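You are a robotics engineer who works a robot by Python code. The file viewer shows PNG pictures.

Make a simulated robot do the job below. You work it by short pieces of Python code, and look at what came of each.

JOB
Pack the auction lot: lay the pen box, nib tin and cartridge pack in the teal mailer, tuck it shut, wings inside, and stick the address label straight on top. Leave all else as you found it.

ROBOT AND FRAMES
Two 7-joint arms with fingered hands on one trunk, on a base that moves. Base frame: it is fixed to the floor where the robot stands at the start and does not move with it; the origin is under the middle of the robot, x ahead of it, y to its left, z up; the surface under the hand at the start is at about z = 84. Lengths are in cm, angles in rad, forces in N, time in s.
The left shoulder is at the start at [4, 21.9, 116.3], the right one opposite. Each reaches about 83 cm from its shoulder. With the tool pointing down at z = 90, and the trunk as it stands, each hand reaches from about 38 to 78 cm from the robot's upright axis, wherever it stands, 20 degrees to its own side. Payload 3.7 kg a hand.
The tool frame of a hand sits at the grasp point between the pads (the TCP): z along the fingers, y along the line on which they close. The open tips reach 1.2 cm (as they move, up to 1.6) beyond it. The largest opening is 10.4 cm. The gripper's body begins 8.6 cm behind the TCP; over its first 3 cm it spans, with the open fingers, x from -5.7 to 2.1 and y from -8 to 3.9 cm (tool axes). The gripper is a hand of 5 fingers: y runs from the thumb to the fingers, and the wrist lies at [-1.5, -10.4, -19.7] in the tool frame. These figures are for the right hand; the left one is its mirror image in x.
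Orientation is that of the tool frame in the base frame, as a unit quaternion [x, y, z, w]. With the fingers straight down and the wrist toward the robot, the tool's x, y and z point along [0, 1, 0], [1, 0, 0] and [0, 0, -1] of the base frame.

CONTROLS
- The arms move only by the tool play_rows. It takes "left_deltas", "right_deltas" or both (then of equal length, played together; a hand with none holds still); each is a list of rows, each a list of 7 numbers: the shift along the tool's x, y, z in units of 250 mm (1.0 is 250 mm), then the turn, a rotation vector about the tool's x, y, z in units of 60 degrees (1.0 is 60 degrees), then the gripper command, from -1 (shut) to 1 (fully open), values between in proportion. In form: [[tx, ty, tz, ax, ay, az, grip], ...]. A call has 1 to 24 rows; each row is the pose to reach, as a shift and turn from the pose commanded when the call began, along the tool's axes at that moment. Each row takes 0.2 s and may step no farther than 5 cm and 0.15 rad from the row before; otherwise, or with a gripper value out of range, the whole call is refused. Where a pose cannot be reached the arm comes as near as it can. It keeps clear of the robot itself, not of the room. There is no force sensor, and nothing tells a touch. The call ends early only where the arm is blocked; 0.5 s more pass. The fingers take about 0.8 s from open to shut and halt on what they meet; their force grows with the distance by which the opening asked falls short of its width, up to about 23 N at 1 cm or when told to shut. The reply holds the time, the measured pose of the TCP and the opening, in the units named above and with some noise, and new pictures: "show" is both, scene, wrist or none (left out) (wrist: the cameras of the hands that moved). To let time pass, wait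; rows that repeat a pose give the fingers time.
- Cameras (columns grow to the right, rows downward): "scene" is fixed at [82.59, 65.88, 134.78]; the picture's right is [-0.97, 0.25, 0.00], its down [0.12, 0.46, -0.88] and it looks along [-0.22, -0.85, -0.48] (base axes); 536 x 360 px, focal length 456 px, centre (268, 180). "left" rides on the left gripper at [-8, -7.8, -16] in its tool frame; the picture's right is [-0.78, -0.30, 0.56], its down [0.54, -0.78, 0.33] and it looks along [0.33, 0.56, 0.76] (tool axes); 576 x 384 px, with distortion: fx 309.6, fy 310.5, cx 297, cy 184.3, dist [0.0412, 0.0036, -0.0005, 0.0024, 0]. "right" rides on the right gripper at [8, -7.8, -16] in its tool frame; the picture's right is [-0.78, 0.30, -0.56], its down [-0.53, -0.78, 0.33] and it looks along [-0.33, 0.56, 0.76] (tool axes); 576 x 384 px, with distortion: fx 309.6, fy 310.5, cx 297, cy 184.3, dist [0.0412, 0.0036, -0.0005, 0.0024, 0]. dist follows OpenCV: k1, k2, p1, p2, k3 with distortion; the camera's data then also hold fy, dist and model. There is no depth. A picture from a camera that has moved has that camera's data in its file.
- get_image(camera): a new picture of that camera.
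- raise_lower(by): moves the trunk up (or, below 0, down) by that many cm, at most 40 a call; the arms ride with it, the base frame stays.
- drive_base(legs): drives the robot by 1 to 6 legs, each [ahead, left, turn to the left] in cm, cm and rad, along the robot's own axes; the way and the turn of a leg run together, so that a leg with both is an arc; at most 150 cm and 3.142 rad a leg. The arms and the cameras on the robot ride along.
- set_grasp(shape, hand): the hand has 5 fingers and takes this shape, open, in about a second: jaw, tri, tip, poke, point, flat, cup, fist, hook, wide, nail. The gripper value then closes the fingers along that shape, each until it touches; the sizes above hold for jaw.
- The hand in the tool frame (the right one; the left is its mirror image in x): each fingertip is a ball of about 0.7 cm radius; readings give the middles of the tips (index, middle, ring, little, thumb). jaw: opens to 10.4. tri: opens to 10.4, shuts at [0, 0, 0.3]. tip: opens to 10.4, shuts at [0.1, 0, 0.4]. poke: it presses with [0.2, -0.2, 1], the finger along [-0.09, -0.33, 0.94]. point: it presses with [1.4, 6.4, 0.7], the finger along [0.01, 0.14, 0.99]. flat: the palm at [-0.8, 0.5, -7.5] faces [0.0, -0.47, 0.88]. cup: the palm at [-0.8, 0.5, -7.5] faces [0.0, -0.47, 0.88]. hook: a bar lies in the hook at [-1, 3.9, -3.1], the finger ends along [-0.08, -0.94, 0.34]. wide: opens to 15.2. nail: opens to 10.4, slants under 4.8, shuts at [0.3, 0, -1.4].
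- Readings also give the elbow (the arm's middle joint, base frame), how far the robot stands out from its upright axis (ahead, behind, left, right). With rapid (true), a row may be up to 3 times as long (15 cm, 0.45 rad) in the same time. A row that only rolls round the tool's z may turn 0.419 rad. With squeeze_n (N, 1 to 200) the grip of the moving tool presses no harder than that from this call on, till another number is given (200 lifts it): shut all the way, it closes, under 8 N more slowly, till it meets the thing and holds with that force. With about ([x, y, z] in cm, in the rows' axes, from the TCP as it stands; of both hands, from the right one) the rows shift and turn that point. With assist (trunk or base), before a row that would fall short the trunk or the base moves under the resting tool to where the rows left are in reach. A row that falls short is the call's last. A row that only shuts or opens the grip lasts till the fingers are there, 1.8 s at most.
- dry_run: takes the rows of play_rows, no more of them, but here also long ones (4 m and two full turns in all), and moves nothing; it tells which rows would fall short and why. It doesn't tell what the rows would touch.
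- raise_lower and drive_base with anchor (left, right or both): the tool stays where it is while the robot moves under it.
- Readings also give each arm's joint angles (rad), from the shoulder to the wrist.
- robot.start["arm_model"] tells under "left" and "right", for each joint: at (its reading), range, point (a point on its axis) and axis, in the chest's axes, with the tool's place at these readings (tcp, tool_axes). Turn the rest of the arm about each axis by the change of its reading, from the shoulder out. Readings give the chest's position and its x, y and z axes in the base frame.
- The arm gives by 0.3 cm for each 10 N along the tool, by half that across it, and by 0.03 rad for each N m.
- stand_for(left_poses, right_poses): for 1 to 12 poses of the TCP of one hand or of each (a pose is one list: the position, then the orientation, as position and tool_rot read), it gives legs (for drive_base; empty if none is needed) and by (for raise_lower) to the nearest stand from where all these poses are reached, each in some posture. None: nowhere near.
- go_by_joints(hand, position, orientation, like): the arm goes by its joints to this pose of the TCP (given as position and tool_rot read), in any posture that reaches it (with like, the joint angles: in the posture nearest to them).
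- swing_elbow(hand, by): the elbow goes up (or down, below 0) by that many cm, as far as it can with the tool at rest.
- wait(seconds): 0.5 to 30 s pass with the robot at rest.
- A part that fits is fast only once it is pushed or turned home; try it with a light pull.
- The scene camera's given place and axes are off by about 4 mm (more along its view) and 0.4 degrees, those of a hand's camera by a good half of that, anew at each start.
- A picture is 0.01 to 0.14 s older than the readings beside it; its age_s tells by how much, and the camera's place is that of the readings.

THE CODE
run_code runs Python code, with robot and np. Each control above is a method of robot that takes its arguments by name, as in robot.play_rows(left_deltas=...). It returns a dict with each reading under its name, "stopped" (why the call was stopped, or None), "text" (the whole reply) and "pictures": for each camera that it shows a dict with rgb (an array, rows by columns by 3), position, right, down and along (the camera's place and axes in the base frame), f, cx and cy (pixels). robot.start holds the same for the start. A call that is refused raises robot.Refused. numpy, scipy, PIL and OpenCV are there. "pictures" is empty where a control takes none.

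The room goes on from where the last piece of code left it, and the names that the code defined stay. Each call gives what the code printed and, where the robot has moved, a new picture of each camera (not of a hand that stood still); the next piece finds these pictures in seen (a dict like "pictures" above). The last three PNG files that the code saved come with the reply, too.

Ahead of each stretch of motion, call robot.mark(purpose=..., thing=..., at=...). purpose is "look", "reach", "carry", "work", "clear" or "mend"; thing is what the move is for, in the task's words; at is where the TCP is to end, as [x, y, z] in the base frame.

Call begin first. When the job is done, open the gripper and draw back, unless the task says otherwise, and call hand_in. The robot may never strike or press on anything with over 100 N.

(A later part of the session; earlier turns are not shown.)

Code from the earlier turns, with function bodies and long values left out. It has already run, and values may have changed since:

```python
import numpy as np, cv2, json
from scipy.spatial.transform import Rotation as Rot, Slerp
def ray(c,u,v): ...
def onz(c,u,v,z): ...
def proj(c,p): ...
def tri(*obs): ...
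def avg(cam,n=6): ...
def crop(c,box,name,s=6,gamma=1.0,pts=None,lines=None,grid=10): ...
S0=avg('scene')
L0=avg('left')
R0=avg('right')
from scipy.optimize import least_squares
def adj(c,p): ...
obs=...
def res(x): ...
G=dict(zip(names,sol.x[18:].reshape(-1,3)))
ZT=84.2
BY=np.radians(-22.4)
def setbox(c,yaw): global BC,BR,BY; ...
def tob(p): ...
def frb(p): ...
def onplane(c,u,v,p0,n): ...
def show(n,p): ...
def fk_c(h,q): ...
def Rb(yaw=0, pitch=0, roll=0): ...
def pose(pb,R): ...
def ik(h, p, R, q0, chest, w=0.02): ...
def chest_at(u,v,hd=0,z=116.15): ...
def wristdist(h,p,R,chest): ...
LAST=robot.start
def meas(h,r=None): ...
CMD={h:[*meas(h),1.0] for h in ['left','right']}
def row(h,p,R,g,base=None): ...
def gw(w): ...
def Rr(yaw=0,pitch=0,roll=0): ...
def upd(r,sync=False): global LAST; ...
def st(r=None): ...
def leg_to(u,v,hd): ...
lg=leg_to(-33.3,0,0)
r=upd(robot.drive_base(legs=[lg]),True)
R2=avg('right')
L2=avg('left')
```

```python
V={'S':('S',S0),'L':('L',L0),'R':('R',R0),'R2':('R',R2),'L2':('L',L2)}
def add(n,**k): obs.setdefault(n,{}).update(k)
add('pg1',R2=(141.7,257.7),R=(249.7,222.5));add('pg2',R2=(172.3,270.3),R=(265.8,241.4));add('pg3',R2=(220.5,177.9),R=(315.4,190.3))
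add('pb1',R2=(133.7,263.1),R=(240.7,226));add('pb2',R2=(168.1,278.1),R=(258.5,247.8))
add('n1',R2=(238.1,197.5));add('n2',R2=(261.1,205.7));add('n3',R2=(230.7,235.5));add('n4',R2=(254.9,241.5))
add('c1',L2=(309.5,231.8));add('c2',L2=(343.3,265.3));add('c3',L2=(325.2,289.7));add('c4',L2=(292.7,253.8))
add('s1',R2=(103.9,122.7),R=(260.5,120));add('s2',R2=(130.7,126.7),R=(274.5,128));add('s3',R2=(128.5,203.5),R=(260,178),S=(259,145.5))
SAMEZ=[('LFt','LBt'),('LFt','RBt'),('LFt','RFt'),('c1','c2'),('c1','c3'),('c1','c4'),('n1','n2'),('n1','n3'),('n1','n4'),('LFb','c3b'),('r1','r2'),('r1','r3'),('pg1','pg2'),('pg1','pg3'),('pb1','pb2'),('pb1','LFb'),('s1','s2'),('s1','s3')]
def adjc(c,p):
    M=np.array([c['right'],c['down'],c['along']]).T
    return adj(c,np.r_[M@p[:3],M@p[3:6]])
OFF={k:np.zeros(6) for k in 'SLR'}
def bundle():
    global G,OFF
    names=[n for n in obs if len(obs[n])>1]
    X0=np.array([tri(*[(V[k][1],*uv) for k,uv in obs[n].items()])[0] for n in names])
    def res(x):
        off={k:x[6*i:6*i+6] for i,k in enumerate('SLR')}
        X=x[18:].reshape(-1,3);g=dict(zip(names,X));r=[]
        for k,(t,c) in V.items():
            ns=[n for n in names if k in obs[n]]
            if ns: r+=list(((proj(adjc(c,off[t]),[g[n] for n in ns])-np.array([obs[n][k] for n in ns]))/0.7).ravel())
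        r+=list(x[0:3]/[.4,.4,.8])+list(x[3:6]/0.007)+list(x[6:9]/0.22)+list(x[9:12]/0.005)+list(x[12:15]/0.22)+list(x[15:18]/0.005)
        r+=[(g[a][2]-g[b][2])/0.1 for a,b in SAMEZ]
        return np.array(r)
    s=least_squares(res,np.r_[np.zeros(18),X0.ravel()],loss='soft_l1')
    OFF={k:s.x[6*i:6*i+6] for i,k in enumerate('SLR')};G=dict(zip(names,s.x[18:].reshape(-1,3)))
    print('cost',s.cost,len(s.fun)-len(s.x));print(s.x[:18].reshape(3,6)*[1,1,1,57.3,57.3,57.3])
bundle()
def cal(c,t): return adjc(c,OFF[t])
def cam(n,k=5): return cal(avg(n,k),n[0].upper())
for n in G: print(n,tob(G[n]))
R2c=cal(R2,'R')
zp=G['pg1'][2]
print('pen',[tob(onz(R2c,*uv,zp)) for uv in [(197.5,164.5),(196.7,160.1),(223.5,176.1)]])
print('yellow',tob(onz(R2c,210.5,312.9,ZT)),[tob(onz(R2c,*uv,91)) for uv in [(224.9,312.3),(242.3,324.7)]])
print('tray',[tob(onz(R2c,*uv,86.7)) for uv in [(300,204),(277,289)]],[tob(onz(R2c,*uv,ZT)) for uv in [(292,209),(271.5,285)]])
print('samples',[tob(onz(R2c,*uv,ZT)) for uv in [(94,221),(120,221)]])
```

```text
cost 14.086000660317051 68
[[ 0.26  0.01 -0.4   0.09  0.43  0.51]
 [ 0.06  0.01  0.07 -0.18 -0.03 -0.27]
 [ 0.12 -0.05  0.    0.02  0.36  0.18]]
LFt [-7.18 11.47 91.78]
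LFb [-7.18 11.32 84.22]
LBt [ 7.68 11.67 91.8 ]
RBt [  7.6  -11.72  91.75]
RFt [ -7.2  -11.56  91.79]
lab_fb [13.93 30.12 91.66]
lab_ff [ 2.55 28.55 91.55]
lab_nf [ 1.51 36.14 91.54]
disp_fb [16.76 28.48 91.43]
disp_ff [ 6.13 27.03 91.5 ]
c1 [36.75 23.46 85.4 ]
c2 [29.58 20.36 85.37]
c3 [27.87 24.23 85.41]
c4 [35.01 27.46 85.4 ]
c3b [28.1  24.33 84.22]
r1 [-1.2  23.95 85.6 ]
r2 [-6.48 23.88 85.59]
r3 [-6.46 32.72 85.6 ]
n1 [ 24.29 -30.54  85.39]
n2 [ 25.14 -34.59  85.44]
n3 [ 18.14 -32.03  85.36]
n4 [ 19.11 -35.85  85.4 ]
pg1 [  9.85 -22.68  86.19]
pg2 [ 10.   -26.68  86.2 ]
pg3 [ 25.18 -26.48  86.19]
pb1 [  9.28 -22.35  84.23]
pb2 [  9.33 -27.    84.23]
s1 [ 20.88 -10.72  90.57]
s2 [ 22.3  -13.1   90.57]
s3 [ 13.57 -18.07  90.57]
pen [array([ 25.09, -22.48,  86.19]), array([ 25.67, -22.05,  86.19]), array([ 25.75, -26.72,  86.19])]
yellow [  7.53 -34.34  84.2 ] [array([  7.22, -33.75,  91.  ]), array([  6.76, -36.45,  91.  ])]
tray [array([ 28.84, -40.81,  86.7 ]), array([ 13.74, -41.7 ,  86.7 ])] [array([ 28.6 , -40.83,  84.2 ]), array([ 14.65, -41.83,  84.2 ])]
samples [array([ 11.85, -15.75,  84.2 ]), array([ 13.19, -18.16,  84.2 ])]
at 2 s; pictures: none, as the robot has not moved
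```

```python
setbox(frb([0.22,-0.03,0]),BY)
def handpts(h,w):
    s=1 if h=='right' else -1;P=[]
    def seg(a,b,r0,r1,n=4):
        for t in np.linspace(0,1,n): P.append([*(np.array(a)*(1-t)+np.array(b)*t),r0*(1-t)+r1*t])
    for x,x2,dz in [(0.6,1.2,0),(-1.1,-0.8,0),(-2.8,-2.8,-.4),(-4.3,-4.6,-1.8)]:
        pip=(x2,min(w/2+2.4,6.5),-4.3+dz*.7)
        seg((x,w/2+.7,.4+dz),pip,.72,.95);seg(pip,(x2,2.9,-8.3+dz*.5),.95,1.2);seg((x2,2.9,-8.3+dz*.5),(-1.5+(x2+1.5)*.5,-5,-14),1.3,2.4)
    seg((0,-w/2-.7,.3),(.2,-w/2*.8-1.8,-2.7),.75,1.0);seg((.2,-w/2*.8-1.8,-2.7),(.5,-w/4-2.8,-6.5),1,1.3);seg((.5,-w/4-2.8,-6.5),(0,-5.5,-11.5),1.3,2.4)
    seg((-1.5,-7.1,-15.3),(-1.5,-10.4,-19.7),3.8,5,3);P.append([8,-7.8,-16,2.5])
    P=np.array(P);P[:,0]*=s;return P
OB={}
def ob(n,c,size,yaw=0,z0=None,z1=None): OB[n]=(np.array([c[0],c[1],(z0+z1)/2]),np.array([size[0]/2,size[1]/2,(z1-z0)/2]),Rot.from_euler('z',yaw,degrees=True).as_matrix())
ob('table',(12.5,-11),(54.6,121),0,70,ZT);ob('wall',(46,0),(10,300),0,0,200)
ob('front',(-7.25,0),(.3,23.2),0,ZT,91.8);ob('sideL',(0,11.1),(14.8,1),0,ZT,91.8);ob('sideR',(0,-11.1),(14.8,1),0,ZT,91.8)
ob('lid',(7.3,0),(.3,21),0,ZT,106.6);ob('tuck',(7.3,0),(.3,20),0,106.6,113);ob('wingL',(7.3,13.6),(.3,6.2),0,92.5,105.5);ob('wingR',(7.3,-13.6),(.3,6.2),0,92.5,105.5)
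ob('samples',(17.2,-14.4),(10.2,2.9),30,ZT,90.7);ob('green',(-5.4,-20.2),(4.6,8.6),-8,ZT,90.7);ob('yellow',(2.5,-34.3),(9.5,3),-9,ZT,91.2)
ob('tray',(21.5,-46),(15,10),3,ZT,86.8);ob('garnet',(16,16.5),(6.2,4.8),14,ZT,93.7);ob('purple',(17,1),(4.6,4.6),7,ZT,93.5)
ob('disp',(10.5,33.6),(10.8,11.7),7.6,ZT,91.6);ob('vise',(-4,28.4),(4.6,6.5),0,ZT,89.3);ob('visebase',(-4,28.4),(7.6,11),0,ZT,85.7);ob('pen',(-4,28.3),(1.5,1.5),0,ZT,99)
def sdist(Pb,o):
    c,hs,R=o;q=np.abs((Pb[:,:3]-c)@R)-hs
    return (np.linalg.norm(np.maximum(q,0),axis=1)+np.minimum(q.max(1),0)-Pb[:,3]).min()
def chest(): return np.array(LAST['chest position']),np.array(LAST['chest axes']).T
def clear(h,path,load=None,thr=2.5):
    out={}
    for i,(p,R,g) in enumerate(path):
        H=handpts(h,(g+1)*5.2)
        for tag,Pp in [('',H)]+([('load-',load)] if load is not None else []):
            Pb=np.c_[tob(p+Pp[:,:3]@R.T),Pp[:,3]]
            for n,o in OB.items():
                d=sdist(Pb,o)
                if d<thr and d<out.get(tag+n,(9e9,))[0]: out[tag+n]=(round(float(d),1),i)
    print(h,'clear',out)
print(chest()[1])
ch=(chest()[0],chest()[1].T if abs(np.arctan2(chest()[1][1,0],chest()[1][0,0])-LAST['robot x, y, heading'][2])>0.1 else chest()[1])
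qn=np.array(LAST['right_joint angles']);a,B,_,_=fk_c('right',qn);print(ch[0]+ch[1]@a,meas('right')[0])
def chest(): 
    return np.array(LAST['chest position']),np.array(LAST['chest axes']).T
for zt in [100,106]:
  for q0 in [[1.2,.7,-.8,1.3,1.5,-1.5,-.9],[1.4,1.,-1.2,1.3,1.5,-1.2,-.9]]:
    q,e=ik('right',frb([17.3,-24.5,zt]),Rb(90.75),np.array(q0),ch);print(q,e)
    for t in np.linspace(0,1,9):
        a,B,pts,_=fk_c('right',qn+(q-qn)*t);print('   ',tob(ch[0]+ch[1]@a),'wrist',tob(ch[0]+ch[1]@pts[5]),'elbow',tob(ch[0]+ch[1]@pts[3]))
```

```text
[[ 0.92  0.39  0.  ]
 [-0.39  0.92 -0.  ]
 [-0.    0.    1.  ]]
[ 51.22 -36.53 113.4 ] [ 51.43 -36.69 113.19]
[ 1.17  0.75 -0.75  1.36  1.74 -1.71 -1.03] 6.869987095269209e-06
    [  8.19 -27.46 113.4 ] wrist [ -2.25 -28.83 133.13] elbow [-12.34 -49.01 114.35]
    [  6.23 -14.76 116.89] wrist [  0.8  -29.65 132.68] elbow [-11.47 -48.38 113.7 ]
    [  4.35  -8.39 128.34] wrist [  3.81 -30.48 131.85] elbow [-10.65 -47.73 113.  ]
    [  8.97 -11.64 141.09] wrist [  6.74 -31.3  130.65] elbow [ -9.88 -47.04 112.27]
    [ 20.47 -21.31 145.38] wrist [  9.56 -32.1  129.1 ] elbow [ -9.16 -46.31 111.51]
    [ 32.31 -30.14 136.68] wrist [ 12.23 -32.87 127.21] elbow [ -8.48 -45.56 110.72]
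    [ 36.45 -32.49 119.86] wrist [ 14.7 -33.6 125. ] elbow [ -7.86 -44.78 109.9 ]
    [ 30.01 -28.73 105.2 ] wrist [ 16.95 -34.29 122.49] elbow [ -7.29 -43.96 109.06]
    [ 17.3 -24.5 100. ] wrist [ 18.94 -34.92 119.73] elbow [ -6.78 -43.12 108.2 ]
[ 1.36  0.85 -1.12  1.36  1.95 -1.54 -1.08] 1.5136179496478262e-05
    [  8.19 -27.46 113.4 ] wrist [ -2.25 -28.83 133.13] elbow [-12.34 -49.01 114.35]
    [  5.58 -15.09 115.89] wrist [  0.98 -29.43 132.44] elbow [-11.7  -48.57 114.14]
    [  3.52  -8.28 126.29] wrist [  4.12 -30.06 131.38] elbow [-11.07 -48.13 113.93]
    [  8.52 -10.04 138.43] wrist [  7.13 -30.72 130.  ] elbow [-10.45 -47.66 113.71]
    [ 20.54 -18.04 142.82] wrist [  9.97 -31.42 128.34] elbow [ -9.86 -47.19 113.5 ]
    [ 32.52 -26.39 134.79] wrist [ 12.59 -32.18 126.42] elbow [ -9.28 -46.7  113.28]
    [ 36.43 -29.95 118.75] wrist [ 14.98 -33.01 124.31] elbow [ -8.71 -46.2  113.06]
    [ 29.83 -28.   104.65] wrist [ 17.1  -33.92 122.06] elbow [ -8.17 -45.69 112.85]
    [ 17.3 -24.5 100. ] wrist [ 18.94 -34.92 119.73] elbow [ -7.64 -45.17 112.63]
[ 1.3   0.72 -0.74  1.32  1.77 -1.81 -0.96] 3.0857854992660715e-05
    [  8.19 -27.46 113.4 ] wrist [ -2.25 -28.83 133.13] elbow [-12.34 -49.01 114.35]
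    [  6.35 -14.5  117.81] wrist [  0.65 -29.68 133.22] elbow [-11.35 -48.32 113.97]
    [  4.31  -8.34 130.33] wrist [  3.53 -30.54 133.01] elbow [-10.38 -47.6  113.59]
    [  8.67 -12.29 143.94] wrist [  6.37 -31.37 132.49] elbow [ -9.45 -46.83 113.19]
    [ 20.   -22.58 148.71] wrist [  9.13 -32.18 131.68] elbow [ -8.56 -46.03 112.78]
    [ 31.85 -31.29 140.37] wrist [ 11.8  -32.95 130.58] elbow [ -7.7  -45.19 112.37]
    [ 36.12 -32.84 124.16] wrist [ 14.34 -33.67 129.21] elbow [ -6.89 -44.32 111.95]
    [ 29.83 -28.41 110.44] wrist [ 16.73 -34.33 127.59] elbow [ -6.11 -43.41 111.53]
    [ 17.3 -24.5 106. ] wrist [ 18.94 -34.92 125.73] elbow [ -5.37 -42.47 111.1 ]
[ 1.48  0.82 -1.09  1.32  1.98 -1.64 -1.02] 1.7164532103184038e-05
    [  8.19 -27.46 113.4 ] wrist [ -2.25 -28.83 133.13] elbow [-12.34 -49.01 114.35]
    [  5.73 -14.81 116.79] wrist [  0.84 -29.48 132.97] elbow [-11.57 -48.51 114.39]
    [  3.63  -8.17 128.25] wrist [  3.87 -30.13 132.52] elbow [-10.82 -48.   114.44]
    [  8.5  -10.62 141.29] wrist [  6.8  -30.81 131.81] elbow [-10.09 -47.46 114.51]
    [ 20.38 -19.3  146.21] wrist [  9.6  -31.52 130.88] elbow [ -9.37 -46.91 114.61]
    [ 32.31 -27.69 138.54] wrist [ 12.24 -32.28 129.77] elbow [ -8.68 -46.34 114.72]
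    [ 36.24 -30.56 123.05] wrist [ 14.69 -33.09 128.51] elbow [ -8.   -45.75 114.85]
    [ 29.73 -27.9  109.83] wrist [ 16.93 -33.97 127.14] elbow [ -7.34 -45.15 115.  ]
    [ 17.3 -24.5 106. ] wrist [ 18.94 -34.92 125.73] elbow [ -6.71 -44.54 115.16]
at 2 s; pictures: none, as the robot has not moved
```

```python
def W(pb,R,w): return (frb(pb),R,gw(w))
def dense(h,wps,rnd=3.0,start=None):
    K=[tuple(start or CMD[h])]+list(wps);Pd=[];Qd=[];Gd=[]
    qs=[Rot.from_matrix(k[1]).as_quat() for k in K]
    for i in range(1,len(qs)):
        if qs[i]@qs[i-1]<0: qs[i]=-qs[i]
    for i in range(len(K)-1):
        a,b=K[i],K[i+1];sl=Slerp([0,1],Rot.from_quat([qs[i],qs[i+1]]))
        L=max(np.linalg.norm(b[0]-a[0]),Rot.from_matrix(a[1].T@b[1]).magnitude()*30,abs(b[2]-a[2])*6,.2)
        for t in np.linspace(0,1,int(L/.2)+1,endpoint=False):
            q=sl(t).as_quat();q=q if q@qs[i]>0 else -q
            Pd.append(a[0]+(b[0]-a[0])*t);Qd.append(q);Gd.append(a[2]+(b[2]-a[2])*t)
    Pd.append(K[-1][0]);Qd.append(qs[-1]);Gd.append(K[-1][2])
    A=np.c_[Pd,Qd,Gd];n=min(int(rnd/.2),len(A)-1)
    if n>0 and len(wps)>1:
        E=np.r_[2*A[0]-A[n:0:-1],A,2*A[-1]-A[-2:-n-2:-1]];k=np.ones(2*n+1)/(2*n+1)
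        A=np.stack([np.convolve(E[:,j],k,'valid') for j in range(8)],1)
    return A
def plen(A,v,om):
    dp=np.linalg.norm(np.diff(A[:,:3],axis=0),axis=1);R=Rot.from_quat(A[:,3:7]);da=(R[:-1].inv()*R[1:]).magnitude()
    return np.r_[0,np.cumsum(np.maximum.reduce([dp/v,da/om,np.abs(np.diff(A[:,7]))/.5])+1e-9)]
def sample(A,v,om,n=None):
    s=plen(A,v,om);n=n or int(np.ceil(s[-1]))+2
    wt=np.ones(n);wt[0]=.5;wt[-1]=.3
    if n>3: wt[-2]=.7;wt[1]=.9
    t=np.cumsum(wt)/wt.sum()*s[-1]
    B=np.stack([np.interp(t,s,A[:,j]) for j in range(8)],1)
    return [(b[:3],Rot.from_quat(b[3:7]).as_matrix(),b[7]) for b in B]
def plan(left=None,right=None,v=4.2,om=.14,rnd=3.0):
    D={h:dense(h,w,rnd) for h,w in [('left',left),('right',right)] if w}
    n=max(int(np.ceil(plen(A,v,om)[-1]))+2 for A in D.values())
    return {h:sample(A,v,om,n) for h,A in D.items()}
def check(pl,load=None,thr=2.5):
    n=len(next(iter(pl.values())));print('rows',n)
    for h in pl: clear(h,pl[h],(load or {}).get(h),thr)
    idx=np.unique(np.linspace(0,n-1,min(n,24)).round().astype(int))
    print(robot.dry_run(**{h+'_deltas':[row(h,*pl[h][i]) for i in idx] for h in pl})['text'].split('fingertips')[0])
def play(pl,**kw):
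    n=len(next(iter(pl.values())));k=int(np.ceil(n/24));m=int(np.ceil(n/k))
    for i in range(0,n,m):
        r=robot.play_rows(**{h+'_deltas':[row(h,*x) for x in pl[h][i:i+m]] for h in pl},**kw)
        for h in pl: CMD[h]=list(pl[h][i:i+m][-1])
        upd(r)
        if r['stopped']:
            print('STOP',r['text'].split('time:')[0]);st();
            for h in pl: CMD[h][0],CMD[h][1]=meas(h,r)
            return r
    st();return r
def mark(purpose,thing,pb): robot.mark(purpose=purpose,thing=thing,at=[round(float(x),1) for x in frb(pb)])
cc=tob(np.mean([G[k] for k in ['c1','c2','c3','c4']],0));cd=(G['c1']-G['c2']+G['c4']-G['c3'])@BR;cyaw=np.degrees(np.arctan2(cd[1],cd[0]));print(cc,cyaw)
pl=plan(left=[W([29.5,23.5,104],Rb(cyaw-90,0,8),7)],right=[W([8,-35,117],Rb(10),7)])
check(pl)
```

```text
[32.08 23.91 85.39] 23.87734579062253
rows 11
left clear {}
right clear {}
every row is in reach
left
at 2 s; pictures: scene
```

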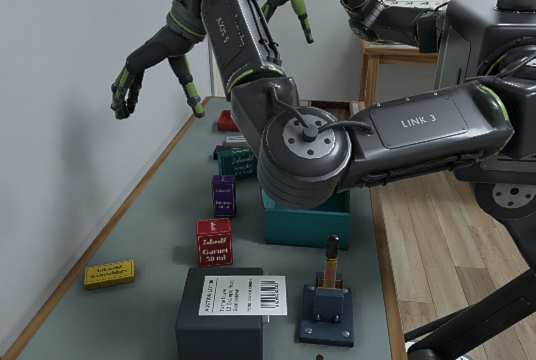

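```python
mark('reach','pen box',[13,-31,112])
play(pl)
q,e=ik('right',frb([13,-31,112]),Rb(90.75),np.array([1.3,.8,-.9,1.4,1.7,-1.7,-1.]),chest());print(q,e)
try:
    r=robot.go_by_joints(hand='right',position=[float(x) for x in frb([13,-31,112])],orientation=[float(x) for x in Rot.from_matrix(Rb(90.75)).as_quat()],like=[float(x) for x in q])
    CMD['right'][0],CMD['right'][1]=frb([13,-31,112]),Rb(90.75);upd(r);print(r['text'][:300]);st()
except robot.Refused as ex: print('refused',ex)
```

```text
t 5.8 stopped None
left box [ 29.53  23.59 104.15] err [0.03 0.09 0.15] ang 0.3 w 7.18 elbow [ -2.29  38.12 111.7 ] q [ 1.35  0.61 -0.78  1.09  1.45 -1.5  -0.84]
right box [  7.93 -35.01 117.07] err [-0.07 -0.01  0.07] ang 0.1 w 7.16 elbow [-18.08 -51.87 116.08] q [ 1.44  1.23 -0.63  1.95 -1.62  1.78 -2.69]
base [-33.16  -0.27   0.  ] -0.9 chest z 116.25
[ 1.43  0.9  -0.78  1.34  1.94 -1.92 -0.97] 6.833433207909199e-06
time: 11.3
left_position: [90.45, 2.53, 104.15]
left_tool_rot: [0.997, 0.012, 0.071, -0.002]
left_grip_width: 7.18
left_shape: jaw
left_fingertips: [[-0.6, 4.21, 0.38], [1.09, 4.17, 0.4], [2.69, 4.29, -0.02], [4.31, 4.38, -1.36], [0.01, -4.3, 0.31]]
left_joint angles: [1.346, 0.614, -0.773, 1.091, 1
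t 11.3 stopped None
left box [ 29.58  23.6  104.15] err [0.08 0.1  0.15] ang 0.2 w 7.18 elbow [ -2.29  38.12 111.7 ] q [ 1.35  0.61 -0.77  1.09  1.45 -1.51 -0.83]
right box [ 13.06 -30.91 111.91] err [ 0.06  0.09 -0.09] ang 0.3 w 7.09 elbow [ -9.6  -46.84 115.96] q [ 1.49  0.93 -0.88  1.35  2.   -1.88 -0.98]
base [-33.16  -0.27   0.  ] -0.9 chest z 116.13
at 11 s; pictures: scene, right, left
```

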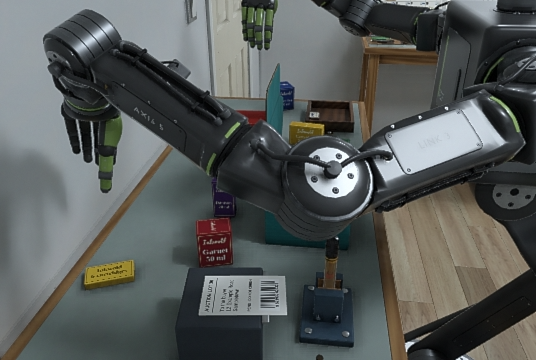

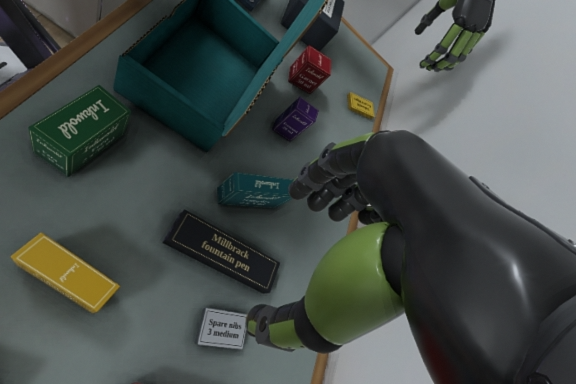

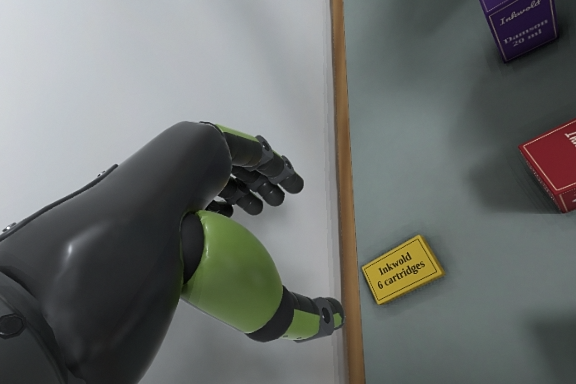

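```python
R3=avg('right');L3=avg('left')
crop(cal(R3,'R'),(100,0,400,360),'a.png',s=4,gamma=.7,pts=[G[k] for k in ['n1','n2','n3','n4','pg1','pg2','pg3','RBt','RFt','LFt','s1','s2','s3','c1','c2','c3','c4']])
crop(cal(L3,'L'),(310,200,470,330),'b.png',s=6,gamma=.7,pts=[G[k] for k in ['c1','c2','c3','c4']])
```

```text
at 11 s; pictures: a.png, b.png
```

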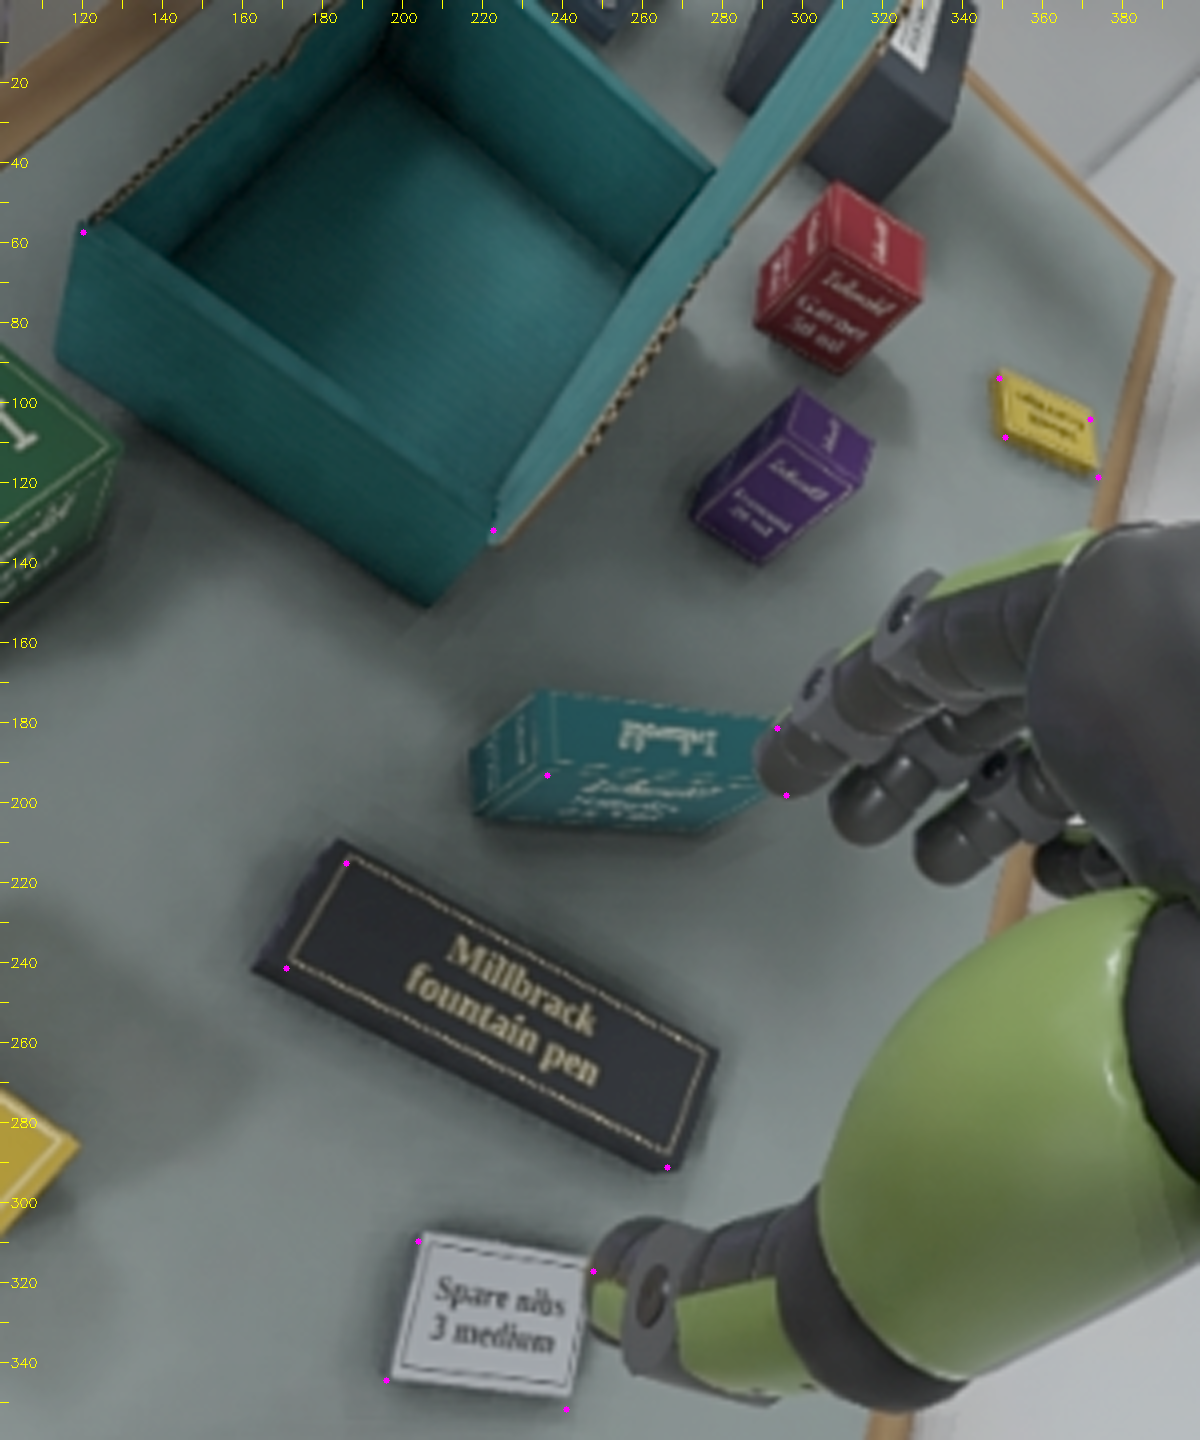

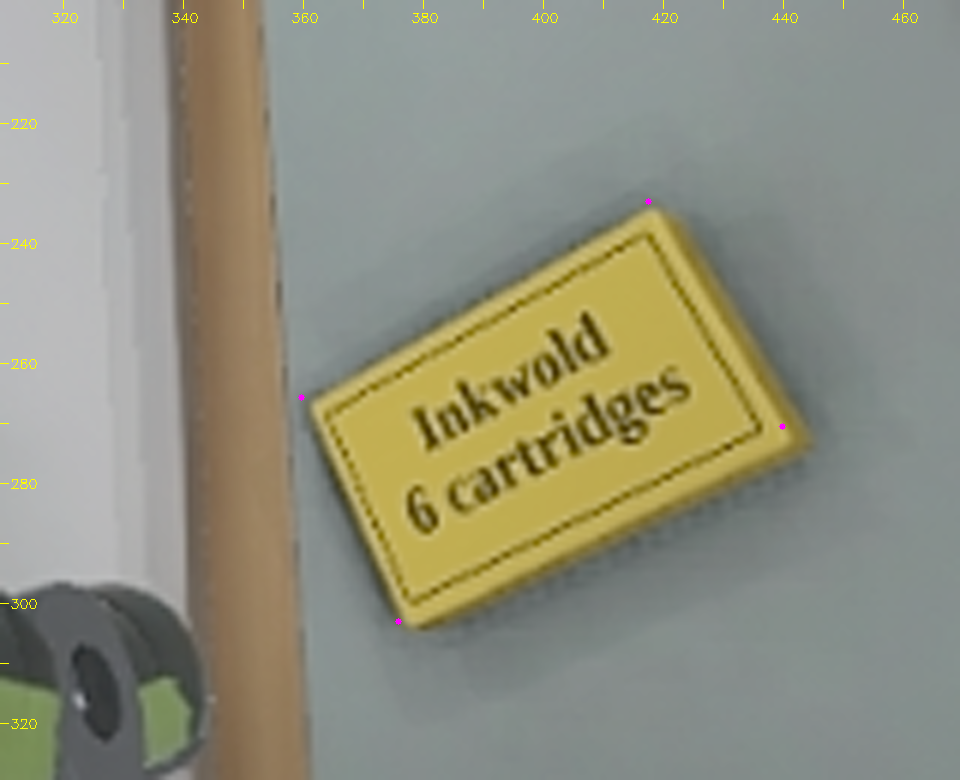

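```python
V['R3']=('R',R3);V['L3']=('L',L3)
def px(X,Y,x0,y0,s): return (x0+X/s-.5,y0+Y/s-.5)
a=lambda X,Y:px(X,Y,100,0,4)
add('pg1',R3=a(350,856));add('pg2',R3=a(290,960));add('pg3',R3=a(668,1153));add('pg4',R3=a(707,1052),R2=(197.5,164.5))
add('n3',R3=a(421,1231));add('n4',R3=a(389,1377));add('n2',R3=a(571,1397));add('RFt',R3=a(80,224));add('s3',R3=a(547,765))
add('c3',R3=a(1002,369));add('c1',R3=a(1099,467));add('c2',R3=a(1006,431));add('c4',R3=a(1090,412))
add('RFb',R3=a(55,356),R=(92.5,239.5));add('RBb',R3=a(430,608))
b=lambda X,Y:px(X,Y,310,200,6)
add('c1',L3=b(307,403));add('c2',L3=b(657,204));add('c3',L3=b(794,438));add('c4',L3=b(406,629))
SAMEZ+=[('pg1','pg4'),('RFb','LFb')]
bundle()
for n in G: print(n,tob(G[n]))
R3c=cal(R3,'R')
print('RBb',tob(onz(R3c,*a(430,608),G['LFb'][2])))
print('green',[tob(onz(R3c,*uv,90.6)) for uv in [(30,126),(96,87),(130,112),(66,155)]])
print('yellow',[tob(onz(R3c,*uv,91)) for uv in [(12,256),(42,234),(119.5,285.5),(95,312)]])
```

```text
cost 25.625152738063335 104
[[ 0.22 -0.04 -0.73  0.06  0.52  0.47]
 [ 0.07  0.03 -0.09 -0.3  -0.29 -0.3 ]
 [-0.02  0.03 -0.09 -0.01  0.37  0.28]]
LFt [-7.5  11.56 91.8 ]
LFb [-7.51 11.44 84.34]
LBt [ 7.38 11.78 91.8 ]
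RBt [  7.2  -11.68  91.76]
RFt [ -7.64 -11.52  91.83]
lab_fb [13.63 30.32 91.73]
lab_ff [ 2.22 28.72 91.61]
lab_nf [ 1.18 36.35 91.6 ]
disp_fb [16.46 28.68 91.5 ]
disp_ff [ 5.81 27.2  91.55]
c1 [36.43 23.73 85.51]
c2 [29.27 20.57 85.46]
c3 [27.53 24.52 85.52]
c4 [34.69 27.73 85.5 ]
c3b [27.77 24.57 84.32]
r1 [-1.54 24.11 85.64]
r2 [-6.84 24.03 85.63]
r3 [-6.82 32.91 85.64]
n1 [ 23.89 -30.44  85.4 ]
n2 [ 24.74 -34.43  85.47]
n3 [ 17.72 -31.9   85.38]
n4 [ 18.78 -35.85  85.38]
pg1 [  9.46 -22.57  86.31]
pg2 [  9.59 -26.56  86.29]
pg3 [ 24.64 -26.32  86.33]
pb1 [  8.87 -22.23  84.32]
pb2 [  8.9  -26.87  84.31]
s1 [ 20.47 -10.64  90.63]
s2 [ 21.88 -13.02  90.62]
s3 [ 13.12 -17.97  90.64]
pg4 [ 24.64 -22.3   86.33]
RFb [ -7.62 -11.55  84.4 ]
RBb [  7.37 -11.32  84.34]
green [array([ -8.44, -24.39,  90.6 ]), array([ -7.25, -16.37,  90.6 ]), array([ -2.96, -16.68,  90.6 ]), array([ -4.44, -25.22,  90.6 ])]
yellow [array([ -1.63, -35.45,  91.  ]), array([ -1.08, -32.95,  91.  ]), array([  7.12, -34.27,  91.  ]), array([  6.62, -37.05,  91.  ])]
at 11 s; pictures: none, as the robot has not moved
```

```python
ZT=84.3
setbox(frb([-0.14,0.04,0]),BY-np.radians(0.3))
for n in ['LFt','LBt','RBt','RFt']: print(n,tob(G[n]))
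pc=tob(np.mean([G[k] for k in ['pg1','pg2','pg3','pg4']],0));pd=(G['pg4']-G['pg1']+G['pg3']-G['pg2'])@BR;pyaw=np.degrees(np.arctan2(pd[1],pd[0]));print(pc,pyaw)
ob('nib',tob(np.mean([G[k] for k in ['n1','n2','n3','n4']],0)),(6.3,4.1),13.5,ZT,85.5)
pg=np.array([pc[0]-.3,pc[1],85.75]);Rg=Rb(90+pyaw)
pl=plan(right=[W(pg+[0,0,9],Rg,6.8),W(pg,Rg,6.8)],v=3.8)
check(pl)
mark('reach','pen box',pg)
play(pl,show='wrist')
```

```text
LFt [-7.42 11.48 91.8 ]
LBt [ 7.46 11.78 91.8 ]
RBt [  7.41 -11.68  91.76]
RFt [ -7.44 -11.6   91.83]
[ 17.35 -24.38  86.31] 1.2552615430229486
rows 10
right clear {'samples': (0.5, 8), 'table': (0.4, 9)}
every row is in reach
right 
t 13.7 stopped None
left box [ 29.58  23.75 104.15] err [0.06 0.13 0.15] ang 0.2 w 7.18 elbow [ -2.19  38.42 111.6 ] q [ 1.35  0.61 -0.77  1.09  1.45 -1.51 -0.83]
right box [ 17.25 -24.34  85.88] err [0.2  0.05 0.13] ang 0.3 w 7.01 elbow [ -9.13 -44.34 104.98] q [ 1.01  0.81 -0.99  1.34  1.76 -1.4  -1.23]
base [-33.02  -0.48   0.  ] -0.6 chest z 116.14
at 14 s; pictures: scene, right
```

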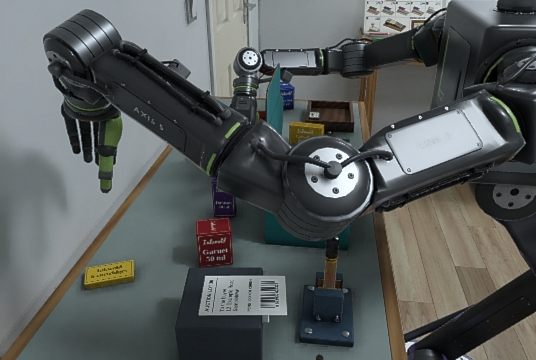

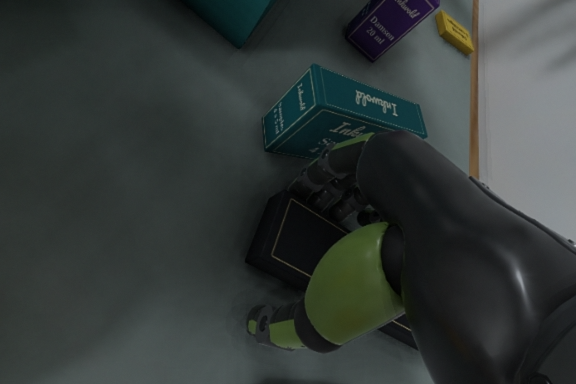

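```python
def grip(h,w,n=1,**kw):
    g=-1 if w<=0 else gw(w)
    return play({h:[(CMD[h][0],CMD[h][1],g)]*n},**kw)
r=grip('right',0,squeeze_n=12,show='wrist');print(r['right_fingertips'])
def boxload(h,c,size,yaw,z0,z1):
    Rl=Rot.from_euler('z',yaw,degrees=True).as_matrix();pts=[]
    for a in np.linspace(-.5,.5,9):
        for b in [-.5,0,.5]:
            for z in [z0,z1]: pts.append(frb(np.array([c[0],c[1],z])+Rl@[a*size[0],b*size[1],0]))
    p,R=meas(h);return np.c_[(np.array(pts)-p)@R,np.zeros(len(pts))]
PEN=boxload('right',pc,(16.4,4.7),pyaw,ZT,86.3)
print(PEN.mean(0))
```

```text
t 15.2 stopped None
left box [ 29.58  23.74 104.14] err [0.07 0.12 0.14] ang 0.2 w 7.18 elbow [ -2.3   38.12 111.33] q [ 1.35  0.61 -0.77  1.09  1.45 -1.51 -0.83]
right box [ 17.25 -24.34  85.93] err [0.2  0.05 0.18] ang 0.4 w 4.48 elbow [ -9.13 -44.34 104.98] q [ 1.01  0.81 -0.98  1.34  1.77 -1.4  -1.23]
base [-33.02  -0.48   0.  ] -0.6 chest z 116.14
[[0.6, 2.36, 0.47], [-1.08, 2.79, 0.43], [-2.67, 3.04, -0.05], [-4.27, 4.35, -1.29], [0.05, -3.57, 0.32]]
[-0.1  -0.05  0.63  0.  ]
at 15 s; pictures: scene, right
```

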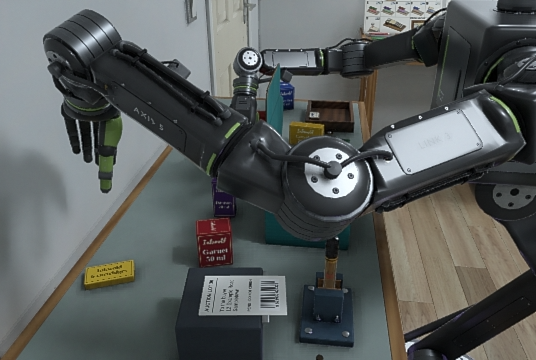

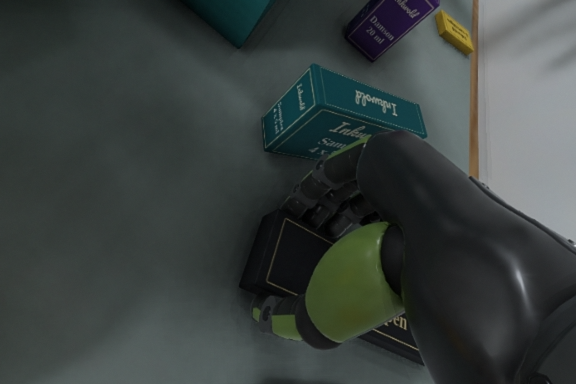

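```python
R4=cam('right')
crop(R4,(220,170,450,384),'a.png',s=5,gamma=.5)
```

```text
at 15 s; pictures: a.png
```

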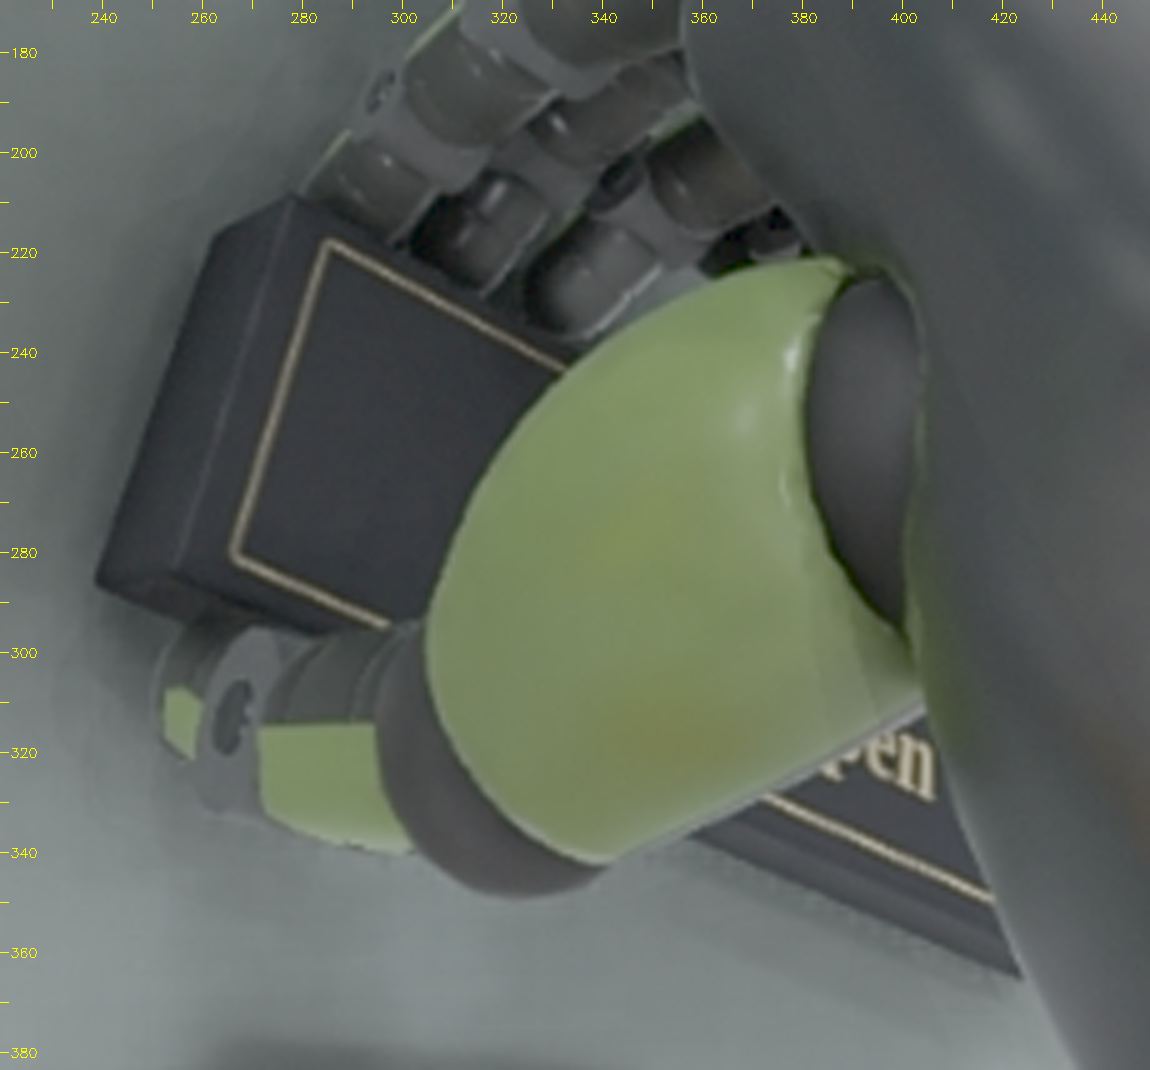

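```python
a=lambda X,Y:px(X,Y,220,170,5)
for n,XY in [('pg1',(329,242)),('pg2',(235,555)),('edge2',(993,899)),('edge1',(566,369))]: print(n,tob(onz(R4,*a(*XY),86.3)))
for n,XY in [('pb1',(213,235)),('pb2',(96,580)),('edge',(1022,978))]: print(n,tob(onz(R4,*a(*XY),ZT)))
print([tob(G[k]) for k in ['pg1','pg2','pb1','pb2']])
p,R=meas('right');T=np.array(LAST['right_fingertips'])@R.T+p
print(tob(T),proj(R4,T))
```

```text
pg1 [ 16.1  -23.23  86.3 ]
pg2 [ 16.43 -27.17  86.3 ]
edge2 [ 29.1  -26.12  86.3 ]
edge1 [ 20.   -22.86  86.3 ]
pb1 [ 15.37 -22.97  84.3 ]
pb2 [ 15.79 -27.58  84.3 ]
edge [ 32.4  -26.19  84.3 ]
[array([  9.72, -22.55,  86.31]), array([  9.87, -26.54,  86.29]), array([  9.13, -22.22,  84.32]), array([  9.18, -26.86,  84.31])]
[[ 16.6  -21.99  85.45]
 [ 18.28 -21.53  85.48]
 [ 19.86 -21.24  85.97]
 [ 21.43 -19.9   87.2 ]
 [ 17.27 -27.91  85.63]] [[290.48 209.58]
 [311.58 216.56]
 [333.75 223.11]
 [365.7  214.41]
 [267.91 300.83]]
at 15 s; pictures: none, as the robot has not moved
```

```python
print(R4['position'],tob(R4['position']),R4['along']@BR)
crop(R4,(0,0,576,384),'a.png',s=3,gamma=.55,pts=[G[k] for k in ['n1','n2','n3','n4','pg1','pg2','pg3','pg4','RBt','s1','s2','s3','c1','c2','c3','c4']]+[frb([7.4,-11.6,ZT])])
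```

```text
[ 50.06 -41.18 102.04] [  9.2  -32.19 102.04] [ 0.33  0.56 -0.76]
at 15 s; pictures: a.png
```

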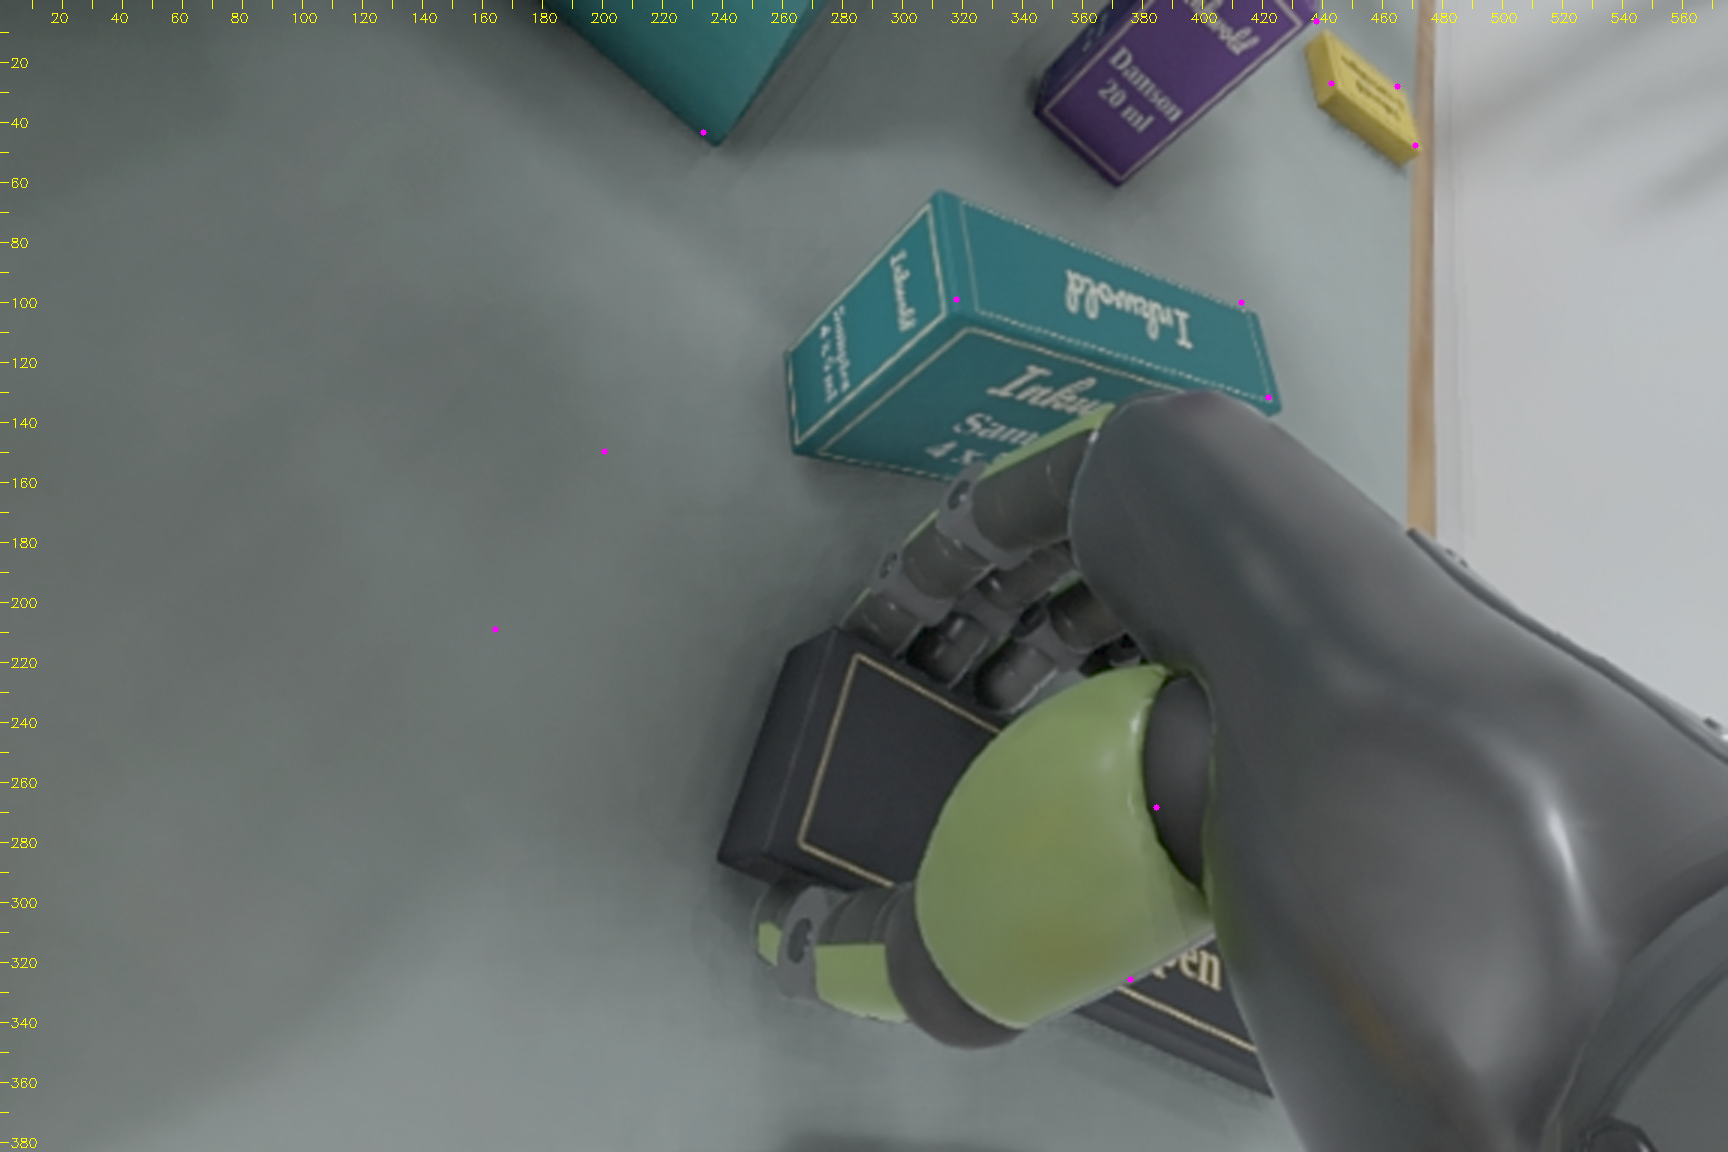

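```python
pyaw=4.9;pc=np.array([15.58+8.2*np.cos(np.radians(pyaw)),-25.28+8.2*np.sin(np.radians(pyaw)),86.3])
pg=np.array([pc[0]-.7,pc[1]+.1,85.75]);Rg=Rb(90+pyaw)
p0=tob(CMD['right'][0])
pl=plan(right=[W(p0+[1.5,-.4,.3],Rg,6.5),W(pg,Rg,6.5)],v=2.5,rnd=1)
pl['right']=[(CMD['right'][0],CMD['right'][1],gw(6.5))]+[(p,R,gw(6.5)) for p,R,g in pl['right']]
check(pl)
mark('mend','pen box',pg)
play(pl,show='wrist')
R4=cam('right');crop(R4,(100,100,450,384),'a.png',s=4,gamma=.5,pts=[frb(pc+Rot.from_euler('z',pyaw,degrees=True).apply([a,b,0])) for a in (-8.2,0,8.2) for b in (-2.35,2.35)]+[G[k] for k in ['n1','n2','n3','n4']])
```

```text
rows 8
right clear {'table': (0.4, 0), 'samples': (0.6, 0), 'nib': (1.3, 7)}
every row is in reach
right 
t 17.8 stopped None
left box [ 29.52  23.69 104.16] err [0.   0.07 0.16] ang 0.2 w 7.18 elbow [ -2.42  38.24 111.71] q [ 1.34  0.62 -0.77  1.1   1.45 -1.51 -0.83]
right box [ 23.   -24.34  85.85] err [-0.05  0.14  0.1 ] ang 0.4 w 6.61 elbow [ -4.05 -39.35 105.8 ] q [ 1.14  0.6  -1.    0.92  1.74 -1.52 -1.46]
base [-33.02  -0.48   0.  ] -0.6 chest z 116.18
at 18 s; pictures: scene, right, a.png
```

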